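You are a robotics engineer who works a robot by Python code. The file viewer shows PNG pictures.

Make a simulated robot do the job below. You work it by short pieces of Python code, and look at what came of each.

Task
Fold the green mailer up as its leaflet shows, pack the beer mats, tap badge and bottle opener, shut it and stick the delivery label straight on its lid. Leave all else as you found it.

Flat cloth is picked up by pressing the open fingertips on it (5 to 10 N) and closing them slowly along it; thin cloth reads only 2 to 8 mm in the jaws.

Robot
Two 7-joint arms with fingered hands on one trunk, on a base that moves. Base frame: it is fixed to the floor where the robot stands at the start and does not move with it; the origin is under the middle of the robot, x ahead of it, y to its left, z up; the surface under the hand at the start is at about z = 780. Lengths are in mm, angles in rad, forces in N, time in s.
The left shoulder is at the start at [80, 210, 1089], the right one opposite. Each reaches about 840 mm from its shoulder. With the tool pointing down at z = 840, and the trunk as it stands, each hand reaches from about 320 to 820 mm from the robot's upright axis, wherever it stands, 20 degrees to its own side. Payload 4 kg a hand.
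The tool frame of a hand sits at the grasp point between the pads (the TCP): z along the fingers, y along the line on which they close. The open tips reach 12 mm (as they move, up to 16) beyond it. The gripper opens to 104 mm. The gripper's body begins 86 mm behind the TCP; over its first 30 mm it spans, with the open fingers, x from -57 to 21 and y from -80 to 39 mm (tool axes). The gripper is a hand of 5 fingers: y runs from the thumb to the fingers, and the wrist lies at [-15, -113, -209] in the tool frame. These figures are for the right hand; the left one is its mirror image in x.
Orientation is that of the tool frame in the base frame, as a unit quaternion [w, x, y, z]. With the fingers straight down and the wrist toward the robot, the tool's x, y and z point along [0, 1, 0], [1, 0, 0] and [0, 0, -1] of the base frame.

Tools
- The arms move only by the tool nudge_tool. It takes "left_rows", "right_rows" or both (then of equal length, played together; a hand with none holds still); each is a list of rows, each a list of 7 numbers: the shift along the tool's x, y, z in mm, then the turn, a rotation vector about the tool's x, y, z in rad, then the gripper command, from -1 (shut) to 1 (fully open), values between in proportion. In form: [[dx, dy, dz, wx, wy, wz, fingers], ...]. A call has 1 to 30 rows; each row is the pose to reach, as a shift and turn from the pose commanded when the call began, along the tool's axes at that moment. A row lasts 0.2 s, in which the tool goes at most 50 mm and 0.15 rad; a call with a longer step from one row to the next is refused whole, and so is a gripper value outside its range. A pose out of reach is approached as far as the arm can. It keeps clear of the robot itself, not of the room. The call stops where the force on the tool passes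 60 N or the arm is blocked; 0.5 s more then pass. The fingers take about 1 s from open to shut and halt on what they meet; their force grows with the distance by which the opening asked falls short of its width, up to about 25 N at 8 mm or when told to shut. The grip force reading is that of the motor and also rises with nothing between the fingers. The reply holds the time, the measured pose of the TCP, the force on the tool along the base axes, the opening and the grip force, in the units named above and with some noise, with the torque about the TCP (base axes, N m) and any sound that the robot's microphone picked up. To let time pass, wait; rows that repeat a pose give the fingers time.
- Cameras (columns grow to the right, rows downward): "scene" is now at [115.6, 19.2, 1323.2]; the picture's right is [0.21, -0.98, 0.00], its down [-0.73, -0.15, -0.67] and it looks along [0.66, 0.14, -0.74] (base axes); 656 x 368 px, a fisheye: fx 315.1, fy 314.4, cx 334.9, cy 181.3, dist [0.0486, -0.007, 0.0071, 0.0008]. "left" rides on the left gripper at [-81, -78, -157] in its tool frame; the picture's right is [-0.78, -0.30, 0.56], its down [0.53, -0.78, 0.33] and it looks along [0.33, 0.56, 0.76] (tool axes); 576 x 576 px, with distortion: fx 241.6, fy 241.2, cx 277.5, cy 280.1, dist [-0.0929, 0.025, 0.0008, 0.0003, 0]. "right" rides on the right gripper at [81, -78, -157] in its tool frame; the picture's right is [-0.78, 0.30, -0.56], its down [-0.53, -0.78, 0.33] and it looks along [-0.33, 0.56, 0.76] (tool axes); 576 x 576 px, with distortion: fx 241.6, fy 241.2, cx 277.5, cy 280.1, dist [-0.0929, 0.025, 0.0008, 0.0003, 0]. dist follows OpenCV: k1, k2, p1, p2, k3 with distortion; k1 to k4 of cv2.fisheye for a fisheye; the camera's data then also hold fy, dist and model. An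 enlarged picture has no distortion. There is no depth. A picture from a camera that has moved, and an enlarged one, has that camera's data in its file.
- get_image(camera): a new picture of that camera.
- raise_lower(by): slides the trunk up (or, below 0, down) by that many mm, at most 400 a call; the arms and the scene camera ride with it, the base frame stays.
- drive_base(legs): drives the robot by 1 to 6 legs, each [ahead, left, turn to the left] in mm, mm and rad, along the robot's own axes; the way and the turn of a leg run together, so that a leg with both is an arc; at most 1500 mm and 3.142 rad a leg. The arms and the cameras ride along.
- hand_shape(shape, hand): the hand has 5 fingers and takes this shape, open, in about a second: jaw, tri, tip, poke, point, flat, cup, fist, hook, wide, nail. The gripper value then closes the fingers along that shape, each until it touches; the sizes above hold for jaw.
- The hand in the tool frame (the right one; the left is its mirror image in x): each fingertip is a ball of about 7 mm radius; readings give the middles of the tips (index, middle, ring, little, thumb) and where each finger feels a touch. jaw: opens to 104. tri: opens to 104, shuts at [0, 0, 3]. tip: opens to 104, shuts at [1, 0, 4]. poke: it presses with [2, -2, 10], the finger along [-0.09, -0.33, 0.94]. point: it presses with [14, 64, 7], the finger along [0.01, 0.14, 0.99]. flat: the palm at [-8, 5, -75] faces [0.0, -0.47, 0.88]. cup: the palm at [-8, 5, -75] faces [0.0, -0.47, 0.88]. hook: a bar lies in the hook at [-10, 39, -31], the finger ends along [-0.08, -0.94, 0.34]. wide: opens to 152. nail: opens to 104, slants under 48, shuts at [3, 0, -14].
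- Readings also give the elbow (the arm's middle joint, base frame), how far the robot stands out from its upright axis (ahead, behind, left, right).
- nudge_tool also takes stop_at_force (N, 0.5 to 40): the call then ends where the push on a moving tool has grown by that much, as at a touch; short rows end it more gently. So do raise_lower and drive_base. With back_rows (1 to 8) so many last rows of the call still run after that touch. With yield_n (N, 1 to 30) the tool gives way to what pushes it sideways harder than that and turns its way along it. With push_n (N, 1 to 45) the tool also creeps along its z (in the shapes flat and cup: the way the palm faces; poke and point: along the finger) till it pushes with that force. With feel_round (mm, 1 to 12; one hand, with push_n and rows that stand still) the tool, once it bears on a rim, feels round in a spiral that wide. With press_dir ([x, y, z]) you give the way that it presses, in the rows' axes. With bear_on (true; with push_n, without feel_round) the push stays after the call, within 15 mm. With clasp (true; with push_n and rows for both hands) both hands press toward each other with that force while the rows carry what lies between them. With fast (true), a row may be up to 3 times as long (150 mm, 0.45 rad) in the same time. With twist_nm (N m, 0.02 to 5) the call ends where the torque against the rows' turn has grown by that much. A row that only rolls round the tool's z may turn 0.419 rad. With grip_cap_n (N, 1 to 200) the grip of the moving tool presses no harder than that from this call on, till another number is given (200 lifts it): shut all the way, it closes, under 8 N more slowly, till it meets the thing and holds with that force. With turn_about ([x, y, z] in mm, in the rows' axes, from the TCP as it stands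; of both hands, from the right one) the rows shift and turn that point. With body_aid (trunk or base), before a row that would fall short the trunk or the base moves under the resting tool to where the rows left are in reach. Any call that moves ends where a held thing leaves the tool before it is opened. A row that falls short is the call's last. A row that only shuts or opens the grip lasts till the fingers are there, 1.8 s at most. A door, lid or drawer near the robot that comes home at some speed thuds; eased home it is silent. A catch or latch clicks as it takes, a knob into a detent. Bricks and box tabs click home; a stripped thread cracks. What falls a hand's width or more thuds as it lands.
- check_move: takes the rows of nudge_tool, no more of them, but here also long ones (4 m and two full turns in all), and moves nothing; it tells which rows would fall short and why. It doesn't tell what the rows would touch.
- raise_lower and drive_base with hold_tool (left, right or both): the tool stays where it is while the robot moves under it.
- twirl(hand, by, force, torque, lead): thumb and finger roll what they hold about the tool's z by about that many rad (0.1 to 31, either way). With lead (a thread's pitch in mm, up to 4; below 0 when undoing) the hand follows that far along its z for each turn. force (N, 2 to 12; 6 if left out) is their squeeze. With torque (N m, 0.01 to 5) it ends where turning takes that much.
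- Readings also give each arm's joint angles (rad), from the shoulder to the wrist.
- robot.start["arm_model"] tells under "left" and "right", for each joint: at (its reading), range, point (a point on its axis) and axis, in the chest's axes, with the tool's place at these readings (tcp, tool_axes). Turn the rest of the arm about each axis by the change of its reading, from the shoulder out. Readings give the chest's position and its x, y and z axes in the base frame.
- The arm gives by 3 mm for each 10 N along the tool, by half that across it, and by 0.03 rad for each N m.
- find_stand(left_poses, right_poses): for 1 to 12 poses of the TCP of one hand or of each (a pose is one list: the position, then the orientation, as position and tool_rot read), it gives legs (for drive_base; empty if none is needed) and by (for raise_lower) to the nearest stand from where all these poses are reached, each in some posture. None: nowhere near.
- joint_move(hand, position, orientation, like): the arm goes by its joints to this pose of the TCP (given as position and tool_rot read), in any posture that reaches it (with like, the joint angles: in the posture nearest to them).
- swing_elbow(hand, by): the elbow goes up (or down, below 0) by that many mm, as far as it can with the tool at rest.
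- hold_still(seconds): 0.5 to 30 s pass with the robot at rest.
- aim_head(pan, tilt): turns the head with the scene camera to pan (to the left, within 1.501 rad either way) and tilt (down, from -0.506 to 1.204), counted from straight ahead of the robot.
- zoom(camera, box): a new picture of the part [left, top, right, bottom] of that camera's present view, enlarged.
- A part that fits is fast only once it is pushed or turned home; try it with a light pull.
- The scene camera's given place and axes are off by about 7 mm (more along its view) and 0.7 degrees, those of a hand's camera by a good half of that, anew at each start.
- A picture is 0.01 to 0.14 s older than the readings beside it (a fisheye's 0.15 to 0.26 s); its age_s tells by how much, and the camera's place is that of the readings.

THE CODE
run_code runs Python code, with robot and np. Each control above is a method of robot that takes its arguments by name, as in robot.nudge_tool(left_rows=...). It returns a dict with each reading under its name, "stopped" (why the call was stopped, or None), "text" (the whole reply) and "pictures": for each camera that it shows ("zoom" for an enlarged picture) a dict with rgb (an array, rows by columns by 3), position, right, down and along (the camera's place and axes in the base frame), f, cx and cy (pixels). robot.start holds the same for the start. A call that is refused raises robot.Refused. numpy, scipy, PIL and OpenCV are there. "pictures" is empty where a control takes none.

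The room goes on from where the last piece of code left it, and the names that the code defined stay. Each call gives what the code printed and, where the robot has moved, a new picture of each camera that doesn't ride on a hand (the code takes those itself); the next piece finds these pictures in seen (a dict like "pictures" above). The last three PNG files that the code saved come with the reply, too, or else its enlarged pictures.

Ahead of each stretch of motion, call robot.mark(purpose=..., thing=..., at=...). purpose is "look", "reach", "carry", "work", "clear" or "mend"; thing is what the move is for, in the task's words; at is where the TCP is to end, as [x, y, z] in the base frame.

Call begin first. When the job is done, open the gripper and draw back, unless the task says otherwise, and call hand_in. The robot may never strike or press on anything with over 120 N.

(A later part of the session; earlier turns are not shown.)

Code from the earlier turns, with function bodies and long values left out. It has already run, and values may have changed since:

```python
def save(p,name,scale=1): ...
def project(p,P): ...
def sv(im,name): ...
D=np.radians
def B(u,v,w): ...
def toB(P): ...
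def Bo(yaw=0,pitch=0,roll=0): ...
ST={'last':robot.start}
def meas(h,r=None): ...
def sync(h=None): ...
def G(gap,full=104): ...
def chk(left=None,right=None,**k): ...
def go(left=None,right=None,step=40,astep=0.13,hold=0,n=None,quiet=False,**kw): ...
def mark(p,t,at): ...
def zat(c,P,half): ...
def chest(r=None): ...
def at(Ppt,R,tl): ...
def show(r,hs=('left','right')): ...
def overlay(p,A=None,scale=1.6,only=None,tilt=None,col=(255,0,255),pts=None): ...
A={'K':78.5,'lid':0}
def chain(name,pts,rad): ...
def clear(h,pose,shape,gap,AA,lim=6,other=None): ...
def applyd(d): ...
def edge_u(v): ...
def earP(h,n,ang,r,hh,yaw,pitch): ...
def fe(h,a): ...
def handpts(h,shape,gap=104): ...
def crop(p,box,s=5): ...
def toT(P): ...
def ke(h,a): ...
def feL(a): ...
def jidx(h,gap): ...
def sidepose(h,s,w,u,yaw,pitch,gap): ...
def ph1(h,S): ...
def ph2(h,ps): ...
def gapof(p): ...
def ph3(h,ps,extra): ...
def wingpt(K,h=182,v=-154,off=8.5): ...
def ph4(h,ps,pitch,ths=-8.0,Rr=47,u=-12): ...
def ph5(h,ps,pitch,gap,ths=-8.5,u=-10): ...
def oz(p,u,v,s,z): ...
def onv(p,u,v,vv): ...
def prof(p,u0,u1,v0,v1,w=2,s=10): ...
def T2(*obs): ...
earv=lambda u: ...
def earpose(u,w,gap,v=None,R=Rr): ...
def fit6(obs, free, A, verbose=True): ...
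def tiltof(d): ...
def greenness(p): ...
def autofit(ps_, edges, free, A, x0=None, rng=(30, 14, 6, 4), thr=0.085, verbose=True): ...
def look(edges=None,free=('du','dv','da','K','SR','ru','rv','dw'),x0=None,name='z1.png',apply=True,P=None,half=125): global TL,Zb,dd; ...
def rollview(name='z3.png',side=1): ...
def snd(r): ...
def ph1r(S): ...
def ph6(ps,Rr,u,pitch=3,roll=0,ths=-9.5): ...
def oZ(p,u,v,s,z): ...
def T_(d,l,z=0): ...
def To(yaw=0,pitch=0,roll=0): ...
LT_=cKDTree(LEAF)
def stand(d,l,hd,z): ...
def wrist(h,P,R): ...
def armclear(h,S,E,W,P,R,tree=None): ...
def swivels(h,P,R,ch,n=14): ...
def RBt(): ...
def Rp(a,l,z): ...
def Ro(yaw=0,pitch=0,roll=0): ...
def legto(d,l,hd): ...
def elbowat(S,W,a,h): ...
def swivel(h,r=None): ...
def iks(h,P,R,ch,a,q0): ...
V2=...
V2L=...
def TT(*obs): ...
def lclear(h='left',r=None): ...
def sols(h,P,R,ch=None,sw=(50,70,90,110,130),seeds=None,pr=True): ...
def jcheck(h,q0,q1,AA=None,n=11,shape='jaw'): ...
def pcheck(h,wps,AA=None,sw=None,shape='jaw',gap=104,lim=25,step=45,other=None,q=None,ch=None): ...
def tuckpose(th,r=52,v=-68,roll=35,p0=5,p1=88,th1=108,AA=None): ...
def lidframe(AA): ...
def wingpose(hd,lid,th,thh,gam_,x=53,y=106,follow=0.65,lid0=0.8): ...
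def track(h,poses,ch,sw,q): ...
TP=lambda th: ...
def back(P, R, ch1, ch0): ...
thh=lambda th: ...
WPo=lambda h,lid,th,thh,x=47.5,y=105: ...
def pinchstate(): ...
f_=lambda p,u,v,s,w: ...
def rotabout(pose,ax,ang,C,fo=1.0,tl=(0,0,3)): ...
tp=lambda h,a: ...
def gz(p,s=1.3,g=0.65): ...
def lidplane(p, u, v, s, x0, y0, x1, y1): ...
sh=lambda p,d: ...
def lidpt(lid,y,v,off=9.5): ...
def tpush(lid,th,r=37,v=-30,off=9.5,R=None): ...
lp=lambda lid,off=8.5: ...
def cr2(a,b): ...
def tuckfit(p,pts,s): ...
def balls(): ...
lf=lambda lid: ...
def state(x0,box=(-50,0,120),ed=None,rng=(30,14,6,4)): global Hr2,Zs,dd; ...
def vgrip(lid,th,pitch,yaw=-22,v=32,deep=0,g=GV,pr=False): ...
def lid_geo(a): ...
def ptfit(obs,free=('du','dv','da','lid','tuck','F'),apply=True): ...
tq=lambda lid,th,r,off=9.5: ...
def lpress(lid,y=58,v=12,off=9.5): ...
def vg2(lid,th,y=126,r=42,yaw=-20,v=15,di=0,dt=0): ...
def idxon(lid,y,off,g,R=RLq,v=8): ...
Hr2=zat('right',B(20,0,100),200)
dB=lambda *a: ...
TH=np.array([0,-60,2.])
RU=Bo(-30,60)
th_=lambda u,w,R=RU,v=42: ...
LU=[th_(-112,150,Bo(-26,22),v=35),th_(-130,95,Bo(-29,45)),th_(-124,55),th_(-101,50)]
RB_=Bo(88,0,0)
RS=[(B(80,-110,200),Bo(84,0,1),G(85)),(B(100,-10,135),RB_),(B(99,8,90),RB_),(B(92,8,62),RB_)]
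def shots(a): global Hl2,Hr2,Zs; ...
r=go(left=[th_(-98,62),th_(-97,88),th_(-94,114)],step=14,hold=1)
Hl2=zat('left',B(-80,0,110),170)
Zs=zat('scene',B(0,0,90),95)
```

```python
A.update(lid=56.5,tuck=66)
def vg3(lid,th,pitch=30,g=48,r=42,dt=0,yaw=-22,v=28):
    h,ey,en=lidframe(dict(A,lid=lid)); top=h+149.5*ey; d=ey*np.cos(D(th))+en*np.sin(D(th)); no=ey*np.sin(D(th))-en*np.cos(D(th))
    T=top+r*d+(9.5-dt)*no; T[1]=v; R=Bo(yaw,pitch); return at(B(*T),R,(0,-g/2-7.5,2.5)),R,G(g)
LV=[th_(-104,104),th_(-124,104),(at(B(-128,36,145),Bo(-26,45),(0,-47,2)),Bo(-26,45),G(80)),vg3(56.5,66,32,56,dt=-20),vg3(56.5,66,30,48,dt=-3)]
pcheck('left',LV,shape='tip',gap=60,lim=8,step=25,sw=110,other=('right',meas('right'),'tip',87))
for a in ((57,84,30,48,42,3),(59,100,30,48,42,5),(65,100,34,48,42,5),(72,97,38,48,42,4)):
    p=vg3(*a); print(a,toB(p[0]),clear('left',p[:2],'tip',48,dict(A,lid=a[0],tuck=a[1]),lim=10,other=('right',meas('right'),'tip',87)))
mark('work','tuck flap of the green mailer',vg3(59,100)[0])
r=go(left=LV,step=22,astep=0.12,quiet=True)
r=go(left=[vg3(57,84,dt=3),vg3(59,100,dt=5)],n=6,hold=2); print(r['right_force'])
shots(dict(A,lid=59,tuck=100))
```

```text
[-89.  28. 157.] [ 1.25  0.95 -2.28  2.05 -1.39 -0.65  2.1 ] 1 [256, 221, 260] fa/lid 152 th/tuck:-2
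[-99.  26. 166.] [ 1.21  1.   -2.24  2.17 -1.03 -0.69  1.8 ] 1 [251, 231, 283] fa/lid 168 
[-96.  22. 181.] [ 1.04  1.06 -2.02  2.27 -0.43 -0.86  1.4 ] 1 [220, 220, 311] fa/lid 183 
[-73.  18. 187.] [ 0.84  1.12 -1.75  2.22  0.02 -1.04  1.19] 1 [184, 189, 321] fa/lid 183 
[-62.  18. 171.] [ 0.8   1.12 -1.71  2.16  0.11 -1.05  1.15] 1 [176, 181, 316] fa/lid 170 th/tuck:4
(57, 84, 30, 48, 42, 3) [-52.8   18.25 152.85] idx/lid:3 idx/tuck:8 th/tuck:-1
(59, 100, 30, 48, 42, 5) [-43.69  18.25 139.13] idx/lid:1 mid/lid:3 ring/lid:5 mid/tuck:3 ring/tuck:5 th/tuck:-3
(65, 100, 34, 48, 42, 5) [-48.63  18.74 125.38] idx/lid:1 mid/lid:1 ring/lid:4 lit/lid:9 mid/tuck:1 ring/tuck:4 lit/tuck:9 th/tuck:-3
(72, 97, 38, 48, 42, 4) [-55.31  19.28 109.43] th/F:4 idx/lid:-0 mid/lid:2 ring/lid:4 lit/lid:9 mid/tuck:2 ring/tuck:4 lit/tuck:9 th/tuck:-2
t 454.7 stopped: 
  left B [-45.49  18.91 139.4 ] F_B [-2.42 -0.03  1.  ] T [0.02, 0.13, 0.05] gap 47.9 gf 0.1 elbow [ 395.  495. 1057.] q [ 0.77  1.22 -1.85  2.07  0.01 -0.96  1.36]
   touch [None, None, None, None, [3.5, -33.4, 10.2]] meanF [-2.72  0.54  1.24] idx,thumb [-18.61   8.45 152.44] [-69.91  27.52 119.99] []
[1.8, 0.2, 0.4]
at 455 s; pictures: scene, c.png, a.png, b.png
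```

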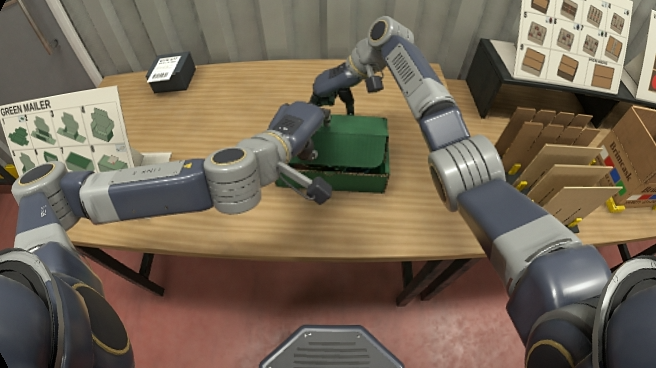

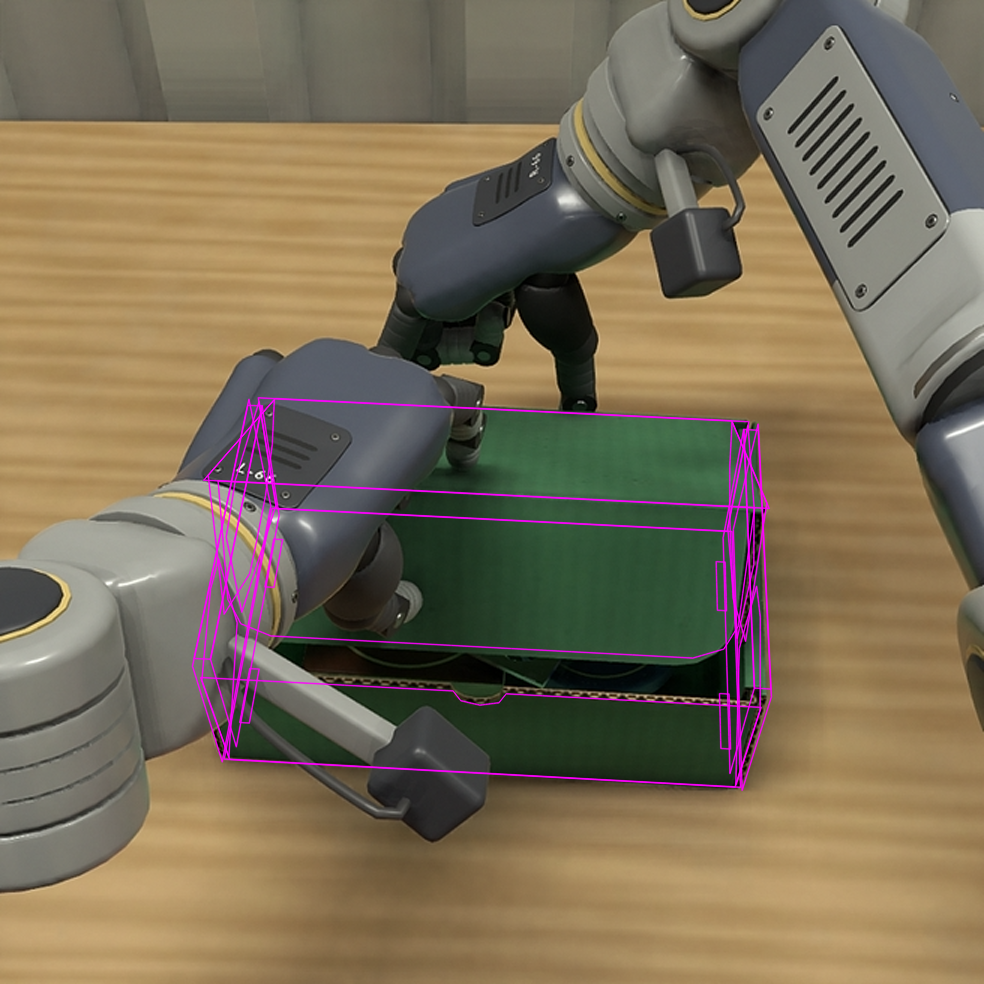

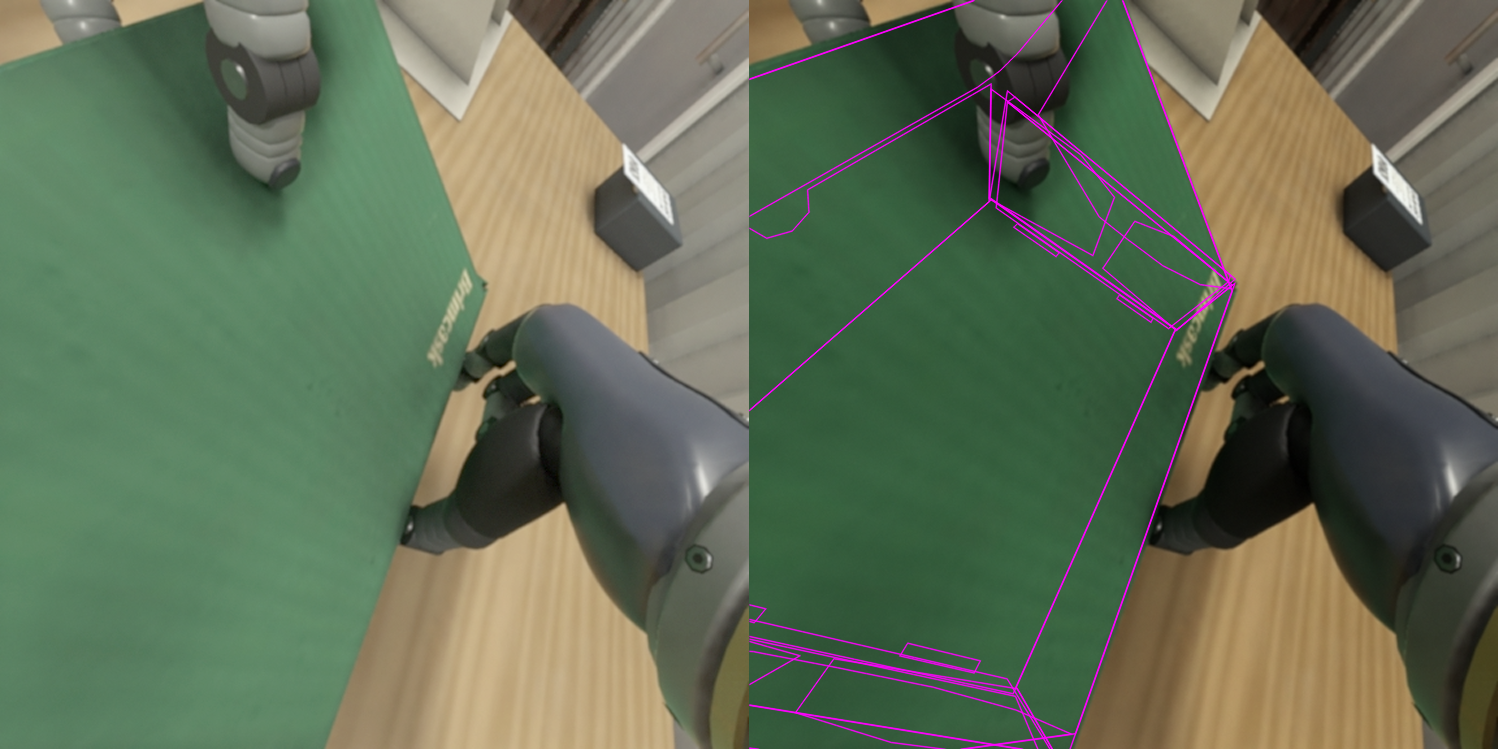

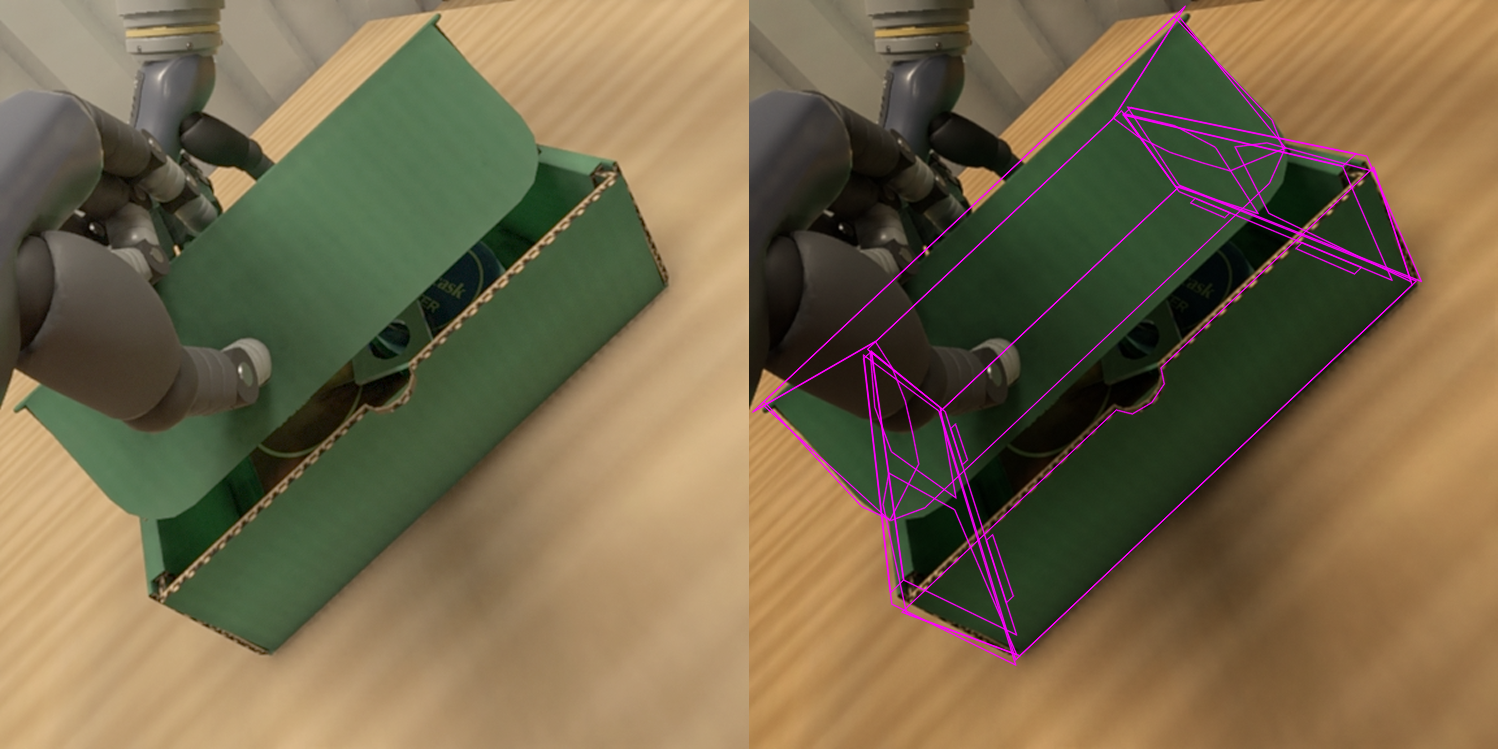

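```python
mark('work','lid of the green mailer',vg3(72,97,38)[0])
r=go(left=[vg3(63,100,32,dt=4.5),vg3(67,99,35,dt=4),vg3(72,97,38,dt=3.5)],n=6,hold=2); print(r['right_force'],snd(r))
shots(dict(A,lid=72,tuck=96))
```

```text
t 456.8 stopped: 
  left B [-56.01  20.18 110.7 ] F_B [-0.85 -1.31  1.1 ] T [-0.02, -0.03, -0.01] gap 48.5 gf 0.1 elbow [ 349.  494. 1002.] q [ 0.91  1.   -2.04  2.04 -0.46 -0.87  1.48]
   touch [[-0.8, 27.4, 6.9], None, None, None, [2.3, -28.8, 9.1]] meanF [-0.57 -0.09  1.19] idx,thumb [-30.     9.21 127.02] [-77.66  27.77  87.88] []
[1.0, -0.3, 0.8] []
at 457 s; pictures: scene, c.png, a.png, b.png
```

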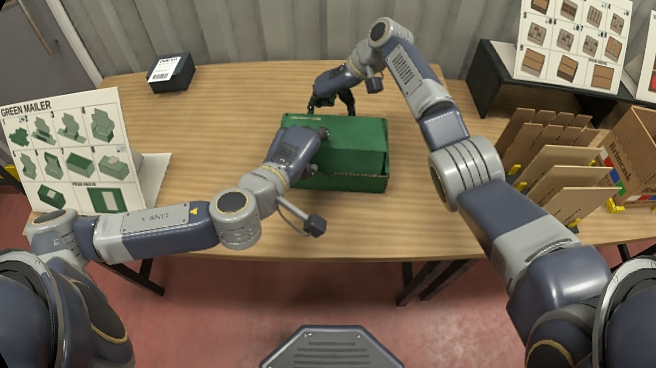

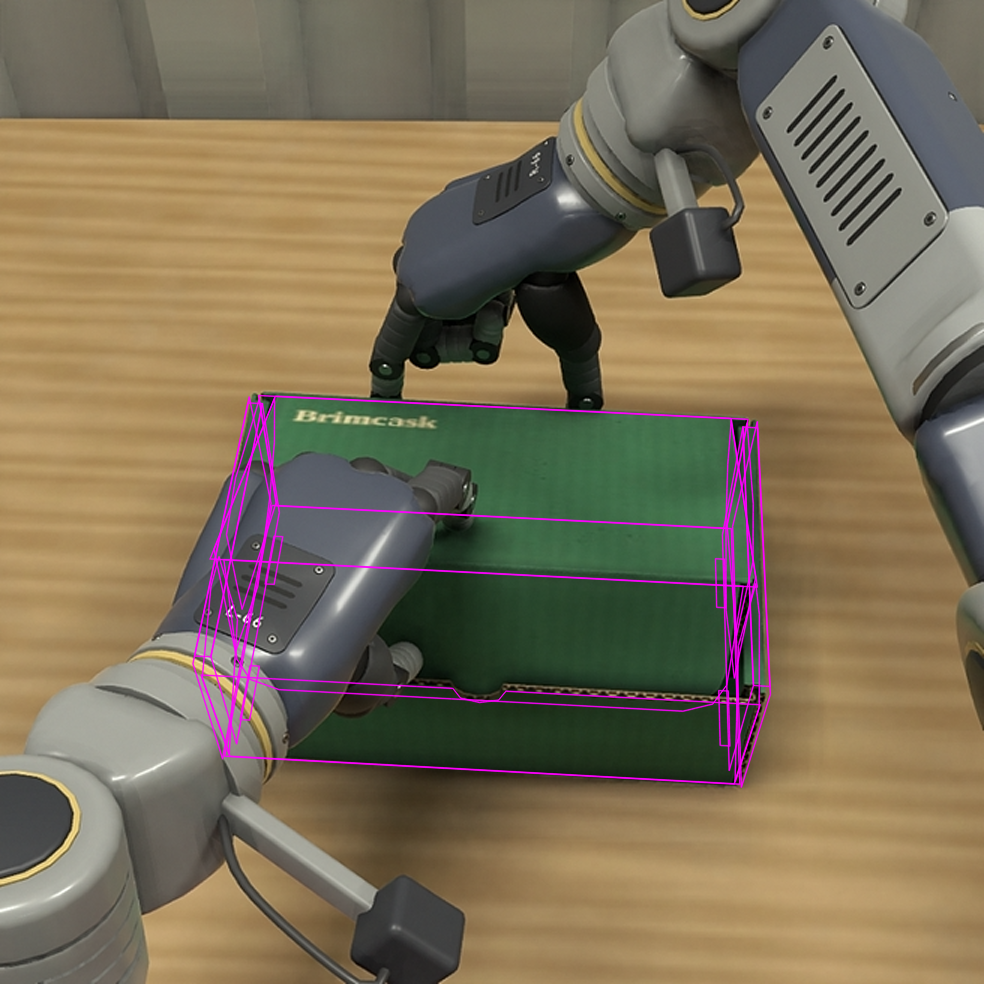

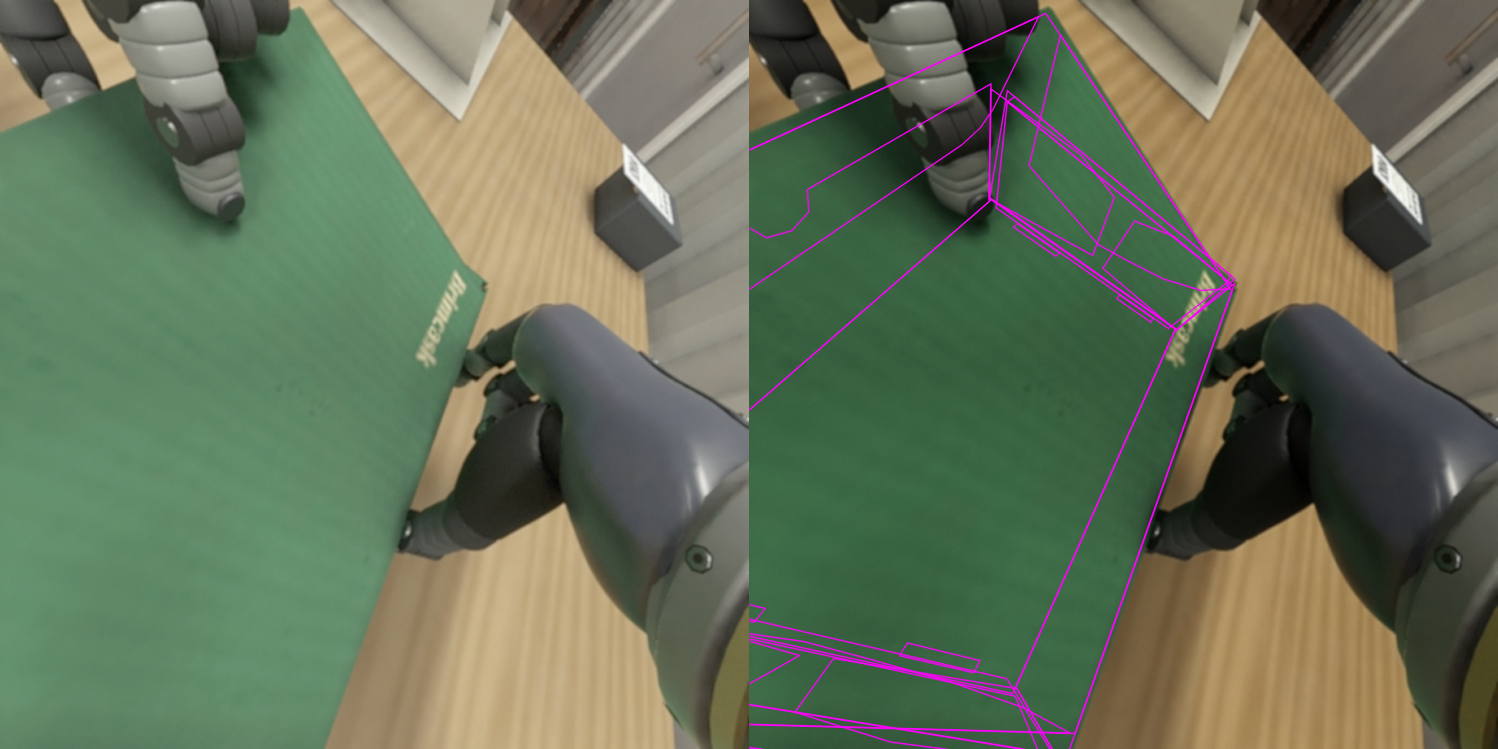

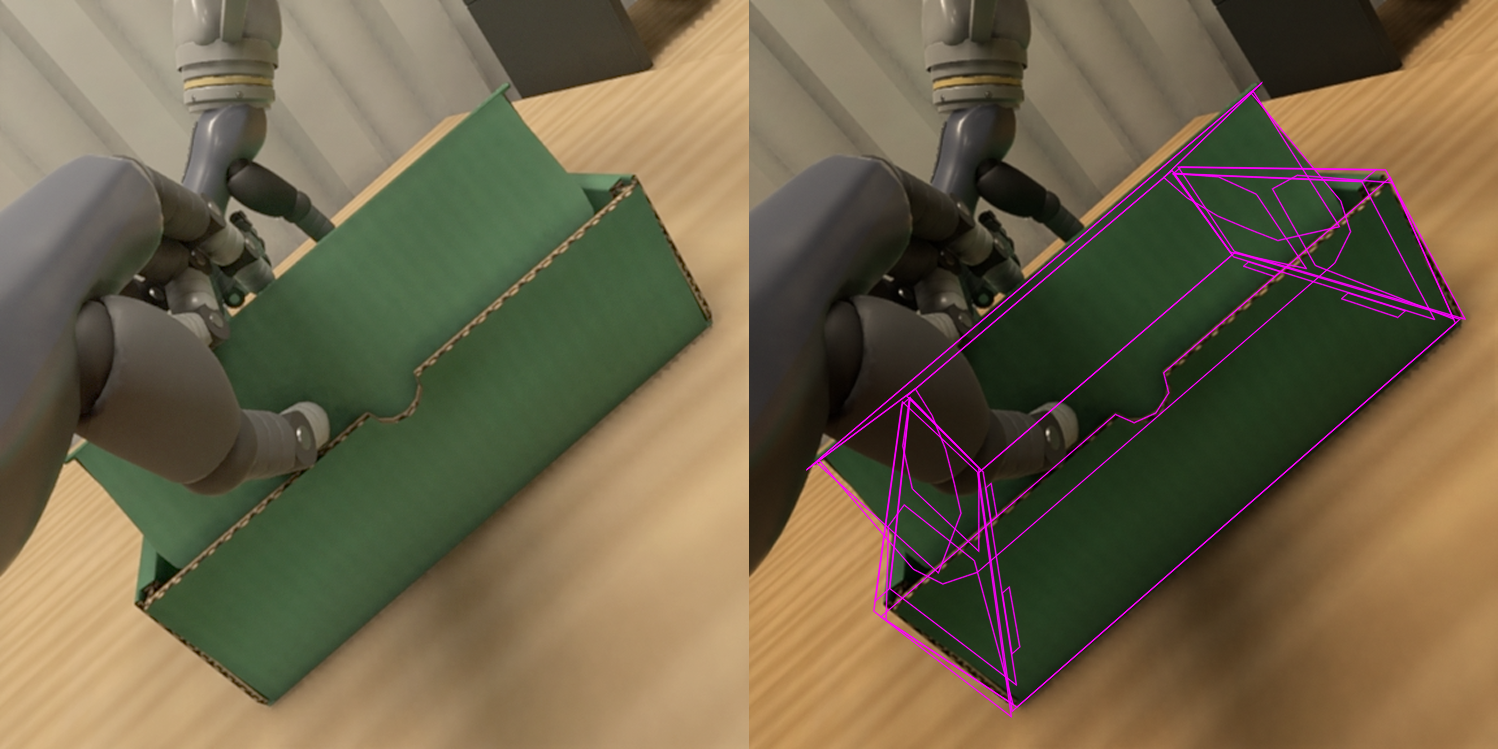

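```python
fi=np.array(ST['last']['left_fingertips'])[0]; print(fi)
def ipress(lid,pitch,off=8.5,y=119,v=9): R=Bo(-22,pitch); return at(lidpt(lid,y,v,off),R,fi),R,G(48)
LP_=[ipress(73,26),ipress(77,10),ipress(83,-3),ipress(88,-9)]
mark('work','lid of the green mailer',ipress(92,-10)[0])
r=go(left=LP_,n=9,quiet=True); show(r,['left'])
r=go(left=[ipress(92.5,-10,off=8)],n=3,hold=2,stop_at_force=10); print(r['right_force'],snd(r))
shots(dict(A,lid=91.5,tuck=88))
```

```text
[-0.3 32.3  4.5]
t 459.1 stopped: 
  left B [-69.64  20.69 104.4 ] F_B [-0.67 -0.63  2.4 ] T [-0.03, -0.08, 0.03] gap 46.6 gf 0.1 elbow [ 465.  456. 1140.] q [ 0.48  1.51 -1.7   1.76  1.09 -1.15  0.96]
   touch [[-4.6, 32.1, 12.3], None, None, None, None] meanF None idx,thumb [-43.86   8.3   95.31] [-99.72  32.57 106.61] []
t 460.5 stopped: 
  left B [-70.06  21.44  94.5 ] F_B [-0.11  0.82  2.1 ] T [-0.03, -0.06, -0.03] gap 47.1 gf 0.1 elbow [ 469.  451. 1135.] q [ 0.48  1.49 -1.71  1.74  1.09 -1.15  0.95]
   touch [[-3.1, 33.2, 12.5], None, None, None, None] meanF [-0.48  0.16  2.44] idx,thumb [-42.53  10.48  85.2 ] [-100.08   33.35   97.37] []
[0.4, 0.3, 0.3] []
at 461 s; pictures: scene, c.png, a.png, b.png
```

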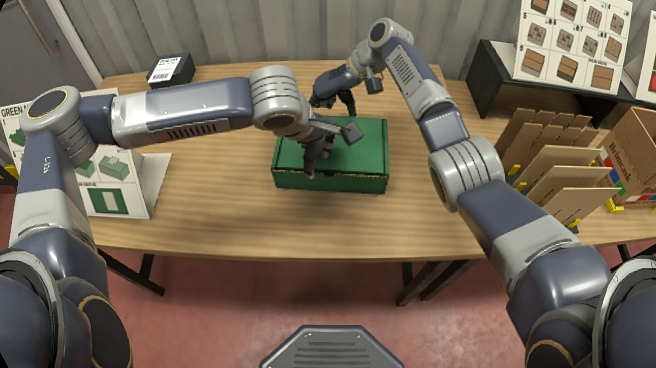

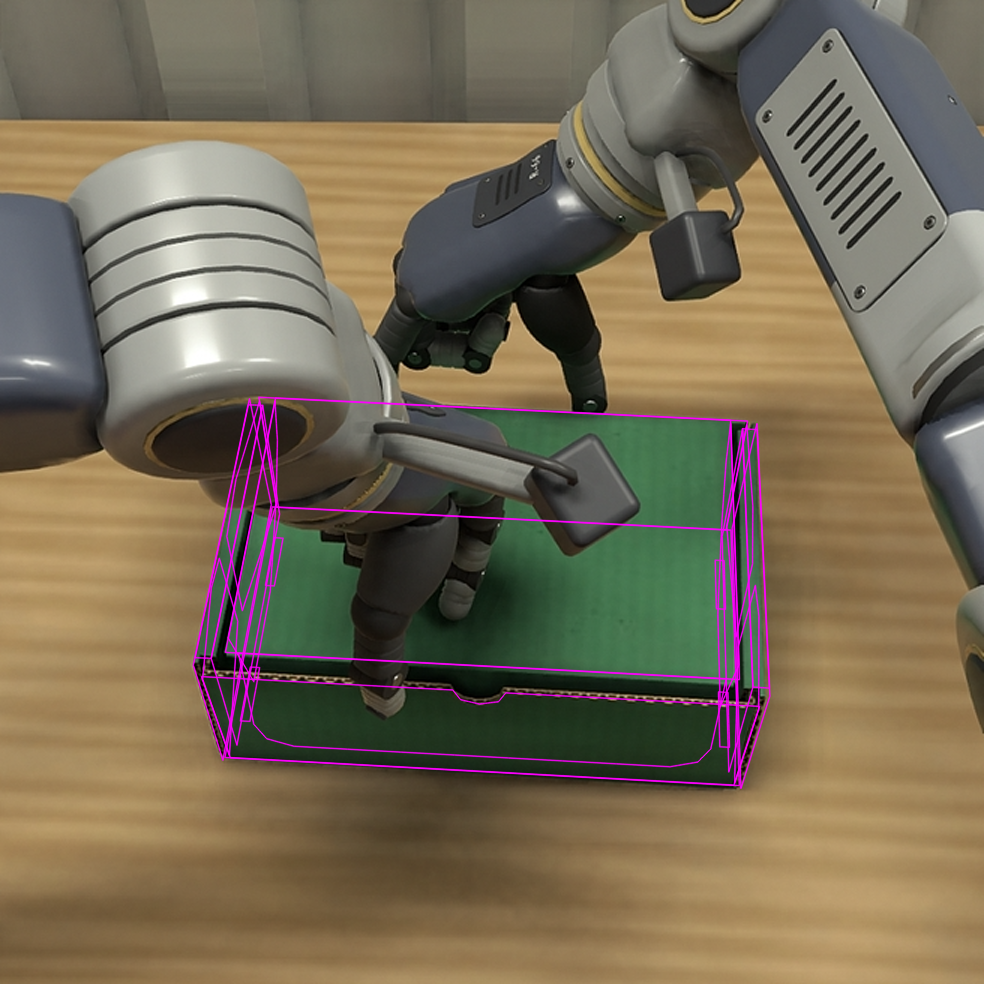

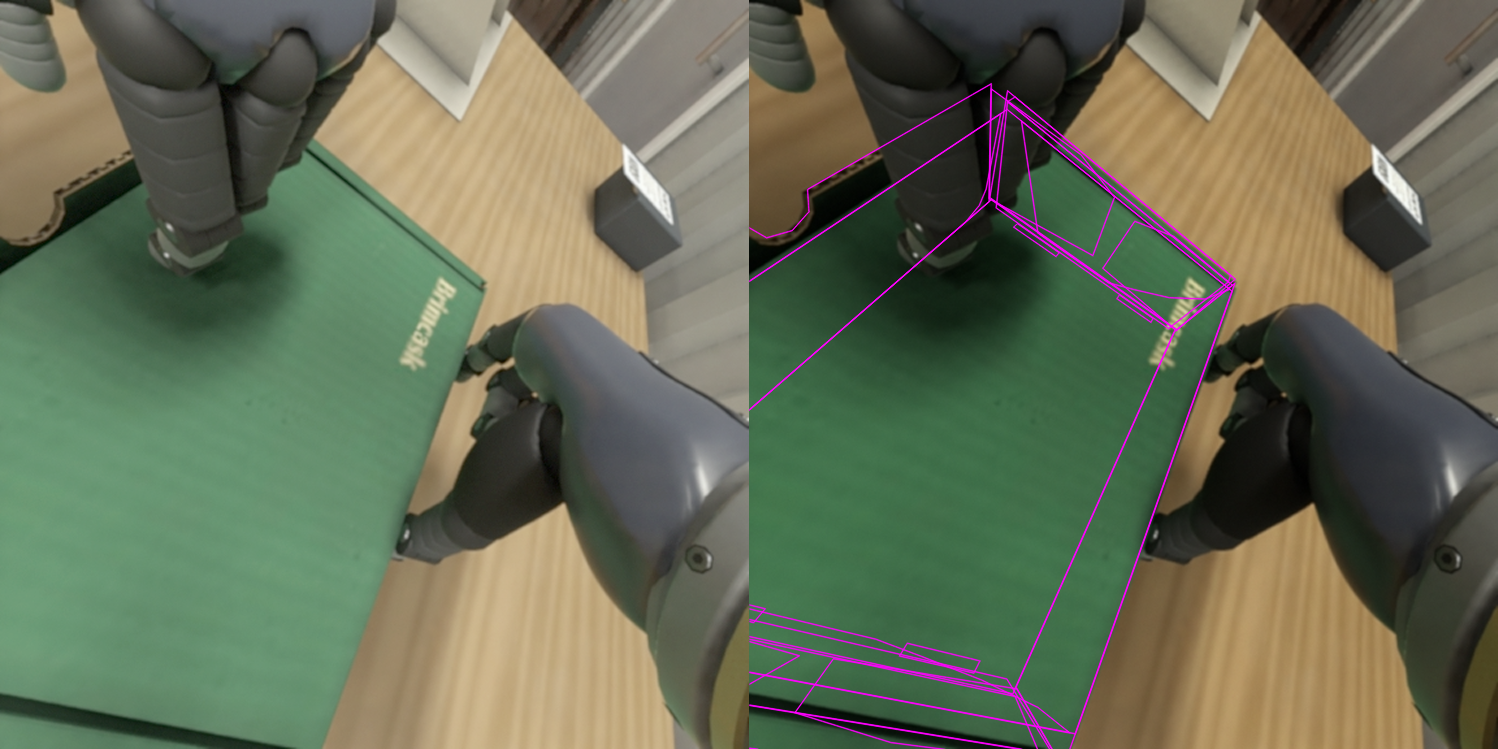

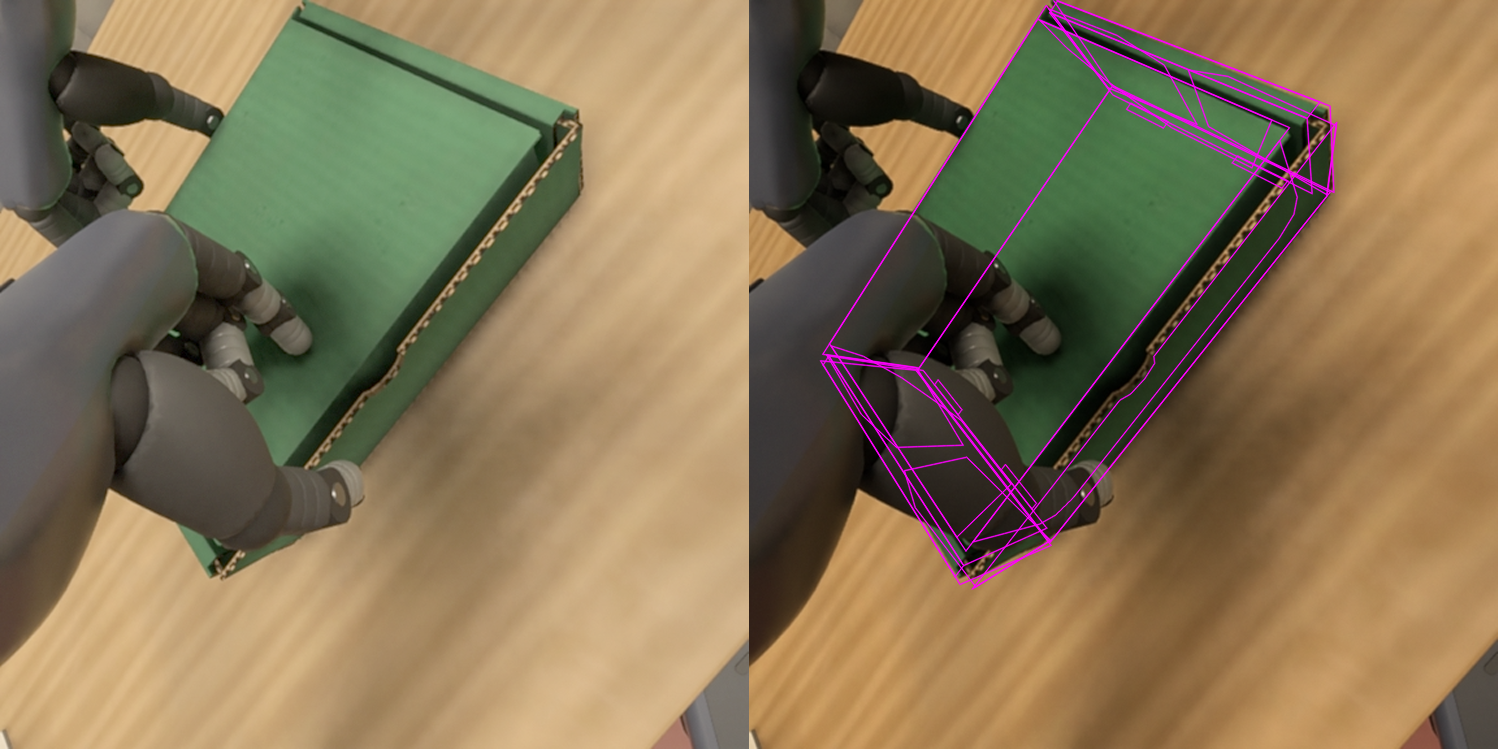

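```python
A.update(lid=92,tuck=86)
S3=stand(-280,290,25,1155); cn=chest()
PL_=T_(485,508,74)
for p,ro in ((52,30),(55,25),(48,35)):
    R=To(1.6,p,ro); print(p,ro,'W',toT(wrist('right',PL_,R)))
    for st in ((-280,290,25),(-260,300,20),(-250,260,20)):
        print(' ',st); sols('right',PL_,R,ch=stand(*st,1155),sw=(110,140,170),seeds=[[0.,0.6,-0.3,1.0,1.3,-0.8,-0.8]])
Hd=zat('right',T_(520,508,74),40); save(Hd,'a.png',1.3); print([project(Hd,T_(d,l,74))*1.3 for d,l in ((473,470),(473,547),(586,547),(586,470))])
save(V2['label'],'b.png',1.2); save(V2L['label'],'c.png',1.2)
```

```text
52 30 W [282.07 384.8   91.77]
  (-280, 290, 25)
  sw 110 [ 0.27  0.95 -1.44  0.68  1.92  0.64 -0.46] margin 0.65 [215, 6, 8]
  sw 140 [ 0.18  0.79 -0.89  0.68  1.46  0.47 -0.5 ] margin 0.65 [204, 6, 8]
  sw 170 [-0.03  0.7  -0.24  0.68  0.79  0.31 -0.3 ] margin 0.65 [176, 6, 8]
  (-260, 300, 20)
  sw 110 [ 0.18  0.95 -1.45  0.7   1.95  0.65 -0.49] margin 0.67 [216, 6, 8]
  sw 140 [ 0.09  0.78 -0.9   0.7   1.5   0.48 -0.53] margin 0.67 [206, 6, 8]
  sw 170 [-0.13  0.69 -0.24  0.7   0.84  0.31 -0.35] margin 0.67 [177, 6, 8]
  (-250, 260, 20)
  sw 110 [ 0.03  0.97 -1.41  0.58  1.99  0.68 -0.49] margin 0.55 [218, 6, 8]
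  sw 140 [-0.05  0.83 -0.85  0.58  1.52  0.53 -0.54] margin 0.55 [212, 6, 8]
  sw 170 [-0.23  0.75 -0.22  0.58  0.92  0.39 -0.42] margin 0.55 [189, 6, 8]
55 25 W [273.15 400.12  86.45]
  (-280, 290, 25)
  sw 110 [ 0.22  0.95 -1.43  0.65  1.98  0.73 -0.57] margin 0.62 [203, -11, -9]
  sw 140 [ 0.13  0.79 -0.88  0.65  1.52  0.57 -0.62] margin 0.62 [195, -11, -9]
  sw 170 [-0.08  0.71 -0.23  0.65  0.92  0.41 -0.5 ] margin 0.62 [169, -11, -9]
  (-260, 300, 20)
  sw 110 [ 0.13  0.94 -1.44  0.67  2.    0.74 -0.59] margin 0.64 [205, -11, -9]
  sw 140 [ 0.04  0.79 -0.89  0.67  1.55  0.58 -0.64] margin 0.64 [196, -11, -9]
  sw 170 [-0.17  0.69 -0.24  0.66  0.95  0.42 -0.53] margin 0.63 [172, -11, -9]
  (-250, 260, 20)
  sw 110 [-0.03  0.97 -1.39  0.54  2.03  0.76 -0.58] margin 0.51 [205, -11, -9]
  sw 140 [-0.11  0.84 -0.84  0.54  1.56  0.63 -0.63] margin 0.51 [200, -11, -9]
  sw 170 [-0.27  0.77 -0.22  0.54  0.99  0.5  -0.55] margin 0.51 [182, -11, -9]
48 35 W [292.32 370.4   98.82]
  (-280, 290, 25)
  sw 110 [ 0.31  0.96 -1.44  0.7   1.87  0.53 -0.34] margin 0.67 [224, 25, 17]
  sw 140 [ 0.22  0.8  -0.89  0.7   1.4   0.36 -0.36] margin 0.67 [210, 25, 17]
  sw 170 [ 0.    0.7  -0.24  0.7   0.56  0.21 -0.01] margin 0.67 [180, 25, 17]
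  (-260, 300, 20)
  sw 110 [ 0.23  0.96 -1.45  0.72  1.9   0.55 -0.37] margin 0.69 [228, 25, 17]
  sw 140 [ 0.14  0.79 -0.9   0.72  1.44  0.37 -0.41] margin 0.69 [215, 25, 17]
  sw 170 [-0.09  0.69 -0.24  0.72  0.64  0.21 -0.08] margin 0.69 [182, 25, 17]
  (-250, 260, 20)
  sw 110 [ 0.09  0.97 -1.41  0.62  1.95  0.58 -0.39] margin 0.59 [232, 25, 17]
  sw 140 [ 0.    0.83 -0.86  0.62  1.49  0.42 -0.44] margin 0.59 [221, 25, 17]
  sw 170 [-0.19  0.75 -0.23  0.62  0.82  0.28 -0.25] margin 0.59 [195, 25, 17]
[array([252.36, 339.82]), array([249.06, 189.91]), array([490.2 , 473.89]), array([511.51, 633.12])]
at 461 s; pictures: a.png, b.png, c.png
```

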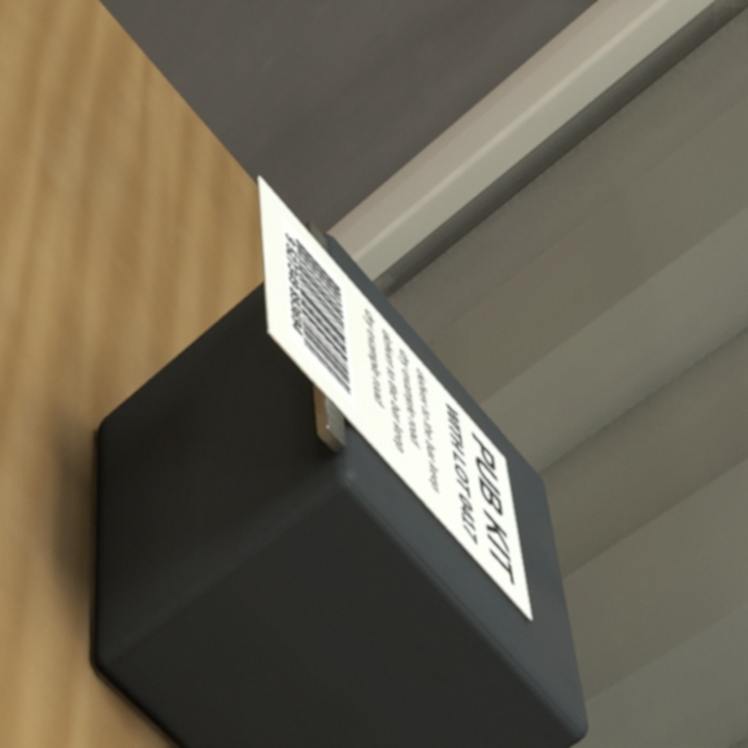

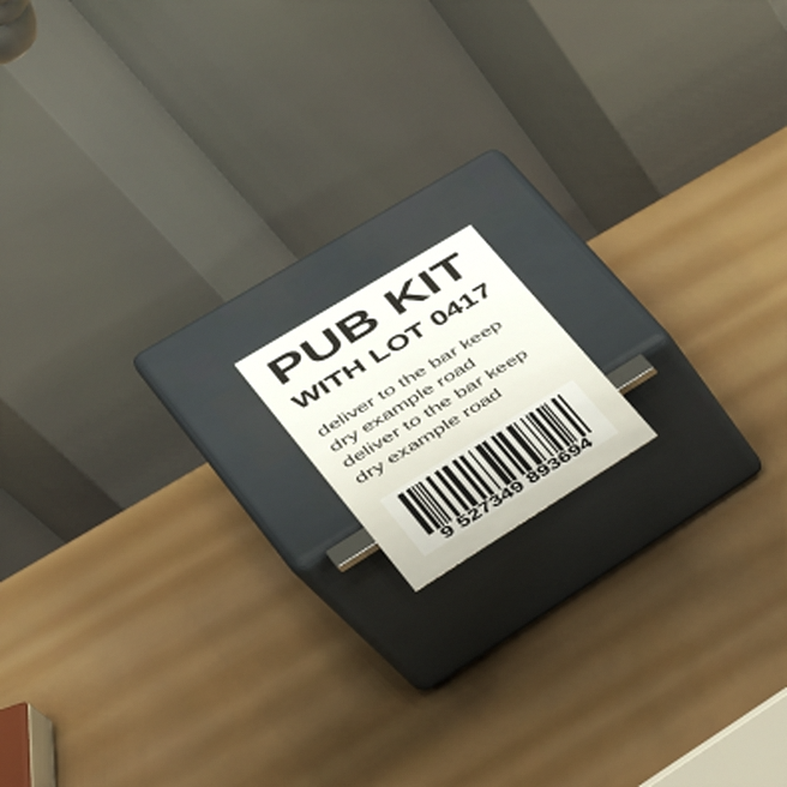

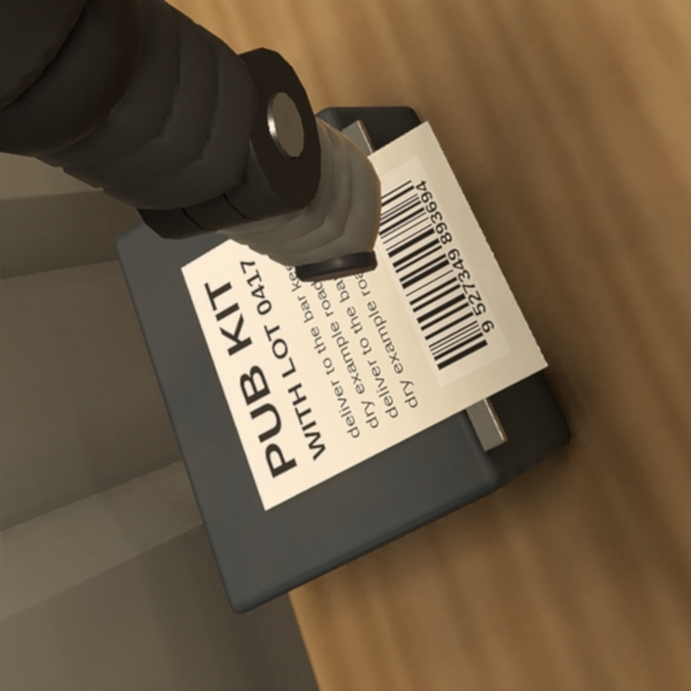

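```python
PL_=T_(487,508,74)
for p,ro in ((48,42),(48,48),(50,45)):
    R=To(1.6,p,ro); print(p,ro,'W',toT(wrist('right',PL_,R)),'cam',toT(PL_+R@np.array([81,-78,-157.])))
    for st in ((-280,290,25),(-270,260,20),(-270,230,18)):
        print(' ',st); sols('right',PL_,R,ch=stand(*st,1155),sw=(130,170),seeds=[[0.,0.6,-0.3,1.0,1.3,-0.8,-0.8]])
LTp=np.array([toT(p) for p in LT_.data[::7]]); print(LTp.min(0),LTp.max(0)); print(LTp[(LTp[:,2]>30)&(LTp[:,0]>230)][:, :].max(0))
save(zat('right',T_(200,450,100),110),'a.png',1.3)
```

```text
48 42 W [307.71 351.94  87.24] cam [309.15 458.16 130.37]
  (-280, 290, 25)
  sw 130 [ 0.27  0.85 -1.06  0.61 -2.03 -0.4  -3.  ] margin 0.0 [218, 47, 23]
  sw 170 [ 0.04  0.73 -0.23  0.61  3.08 -0.29 -2.47] margin -0.22 [181, 47, 23]
  (-270, 260, 20)
  sw 130 [-0.02  0.94 -0.97  0.38  1.07  0.45  0.22] margin 0.35 [213, 47, 23]
  sw 170 [-0.15  0.86 -0.2   0.38 -3.   -0.38 -2.66] margin -0.14 [191, 47, 23]
  (-270, 230, 18)
  sw 130 [-0.3   1.08 -0.86 -0.03 -2.28 -0.55 -2.67] margin -0.06 [191, 47, 23]
  sw 170 [-0.29  1.09 -0.18 -0.03 -2.94 -0.55 -2.69] margin -0.08 [187, 47, 23]
48 48 W [320.43 337.93  76.14] cam [313.82 440.66 126.61]
  (-280, 290, 25)
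  sw 130 [ 0.26  0.87 -1.03  0.51 -2.4  -0.47 -2.58] margin 0.42 [215, 65, 28]
  sw 170 [ 0.06  0.77 -0.22  0.51  2.85 -0.43 -2.19] margin 0.01 [179, 64, 28]
  (-270, 260, 20)
  sw 130 [-0.04  0.96 -0.94  0.26 -2.4  -0.53 -2.54] margin 0.23 [207, 65, 28]
  sw 170 [-0.13  0.91 -0.2   0.26  3.04 -0.51 -2.38] margin -0.18 [189, 65, 28]
  (-270, 230, 18)
50 45 W [313.77 344.71  75.61] cam [309.51 449.28 122.42]
  (-280, 290, 25)
  sw 130 [ 0.25  0.86 -1.04  0.54 -2.26 -0.47 -2.76] margin 0.24 [214, 56, 23]
  sw 170 [ 0.05  0.75 -0.22  0.54  2.98 -0.41 -2.36] margin -0.12 [179, 56, 23]
  (-270, 260, 20)
  sw 130 [-0.05  0.95 -0.95  0.29 -2.28 -0.53 -2.7 ] margin 0.26 [206, 56, 23]
  sw 170 [-0.15  0.9  -0.2   0.29 -3.13 -0.49 -2.52] margin -0.27 [187, 56, 23]
  (-270, 230, 18)
[ 77.   415.33   0.  ] [262. 845. 265.]
[256.07 835.   206.11]
at 461 s; pictures: a.png
```

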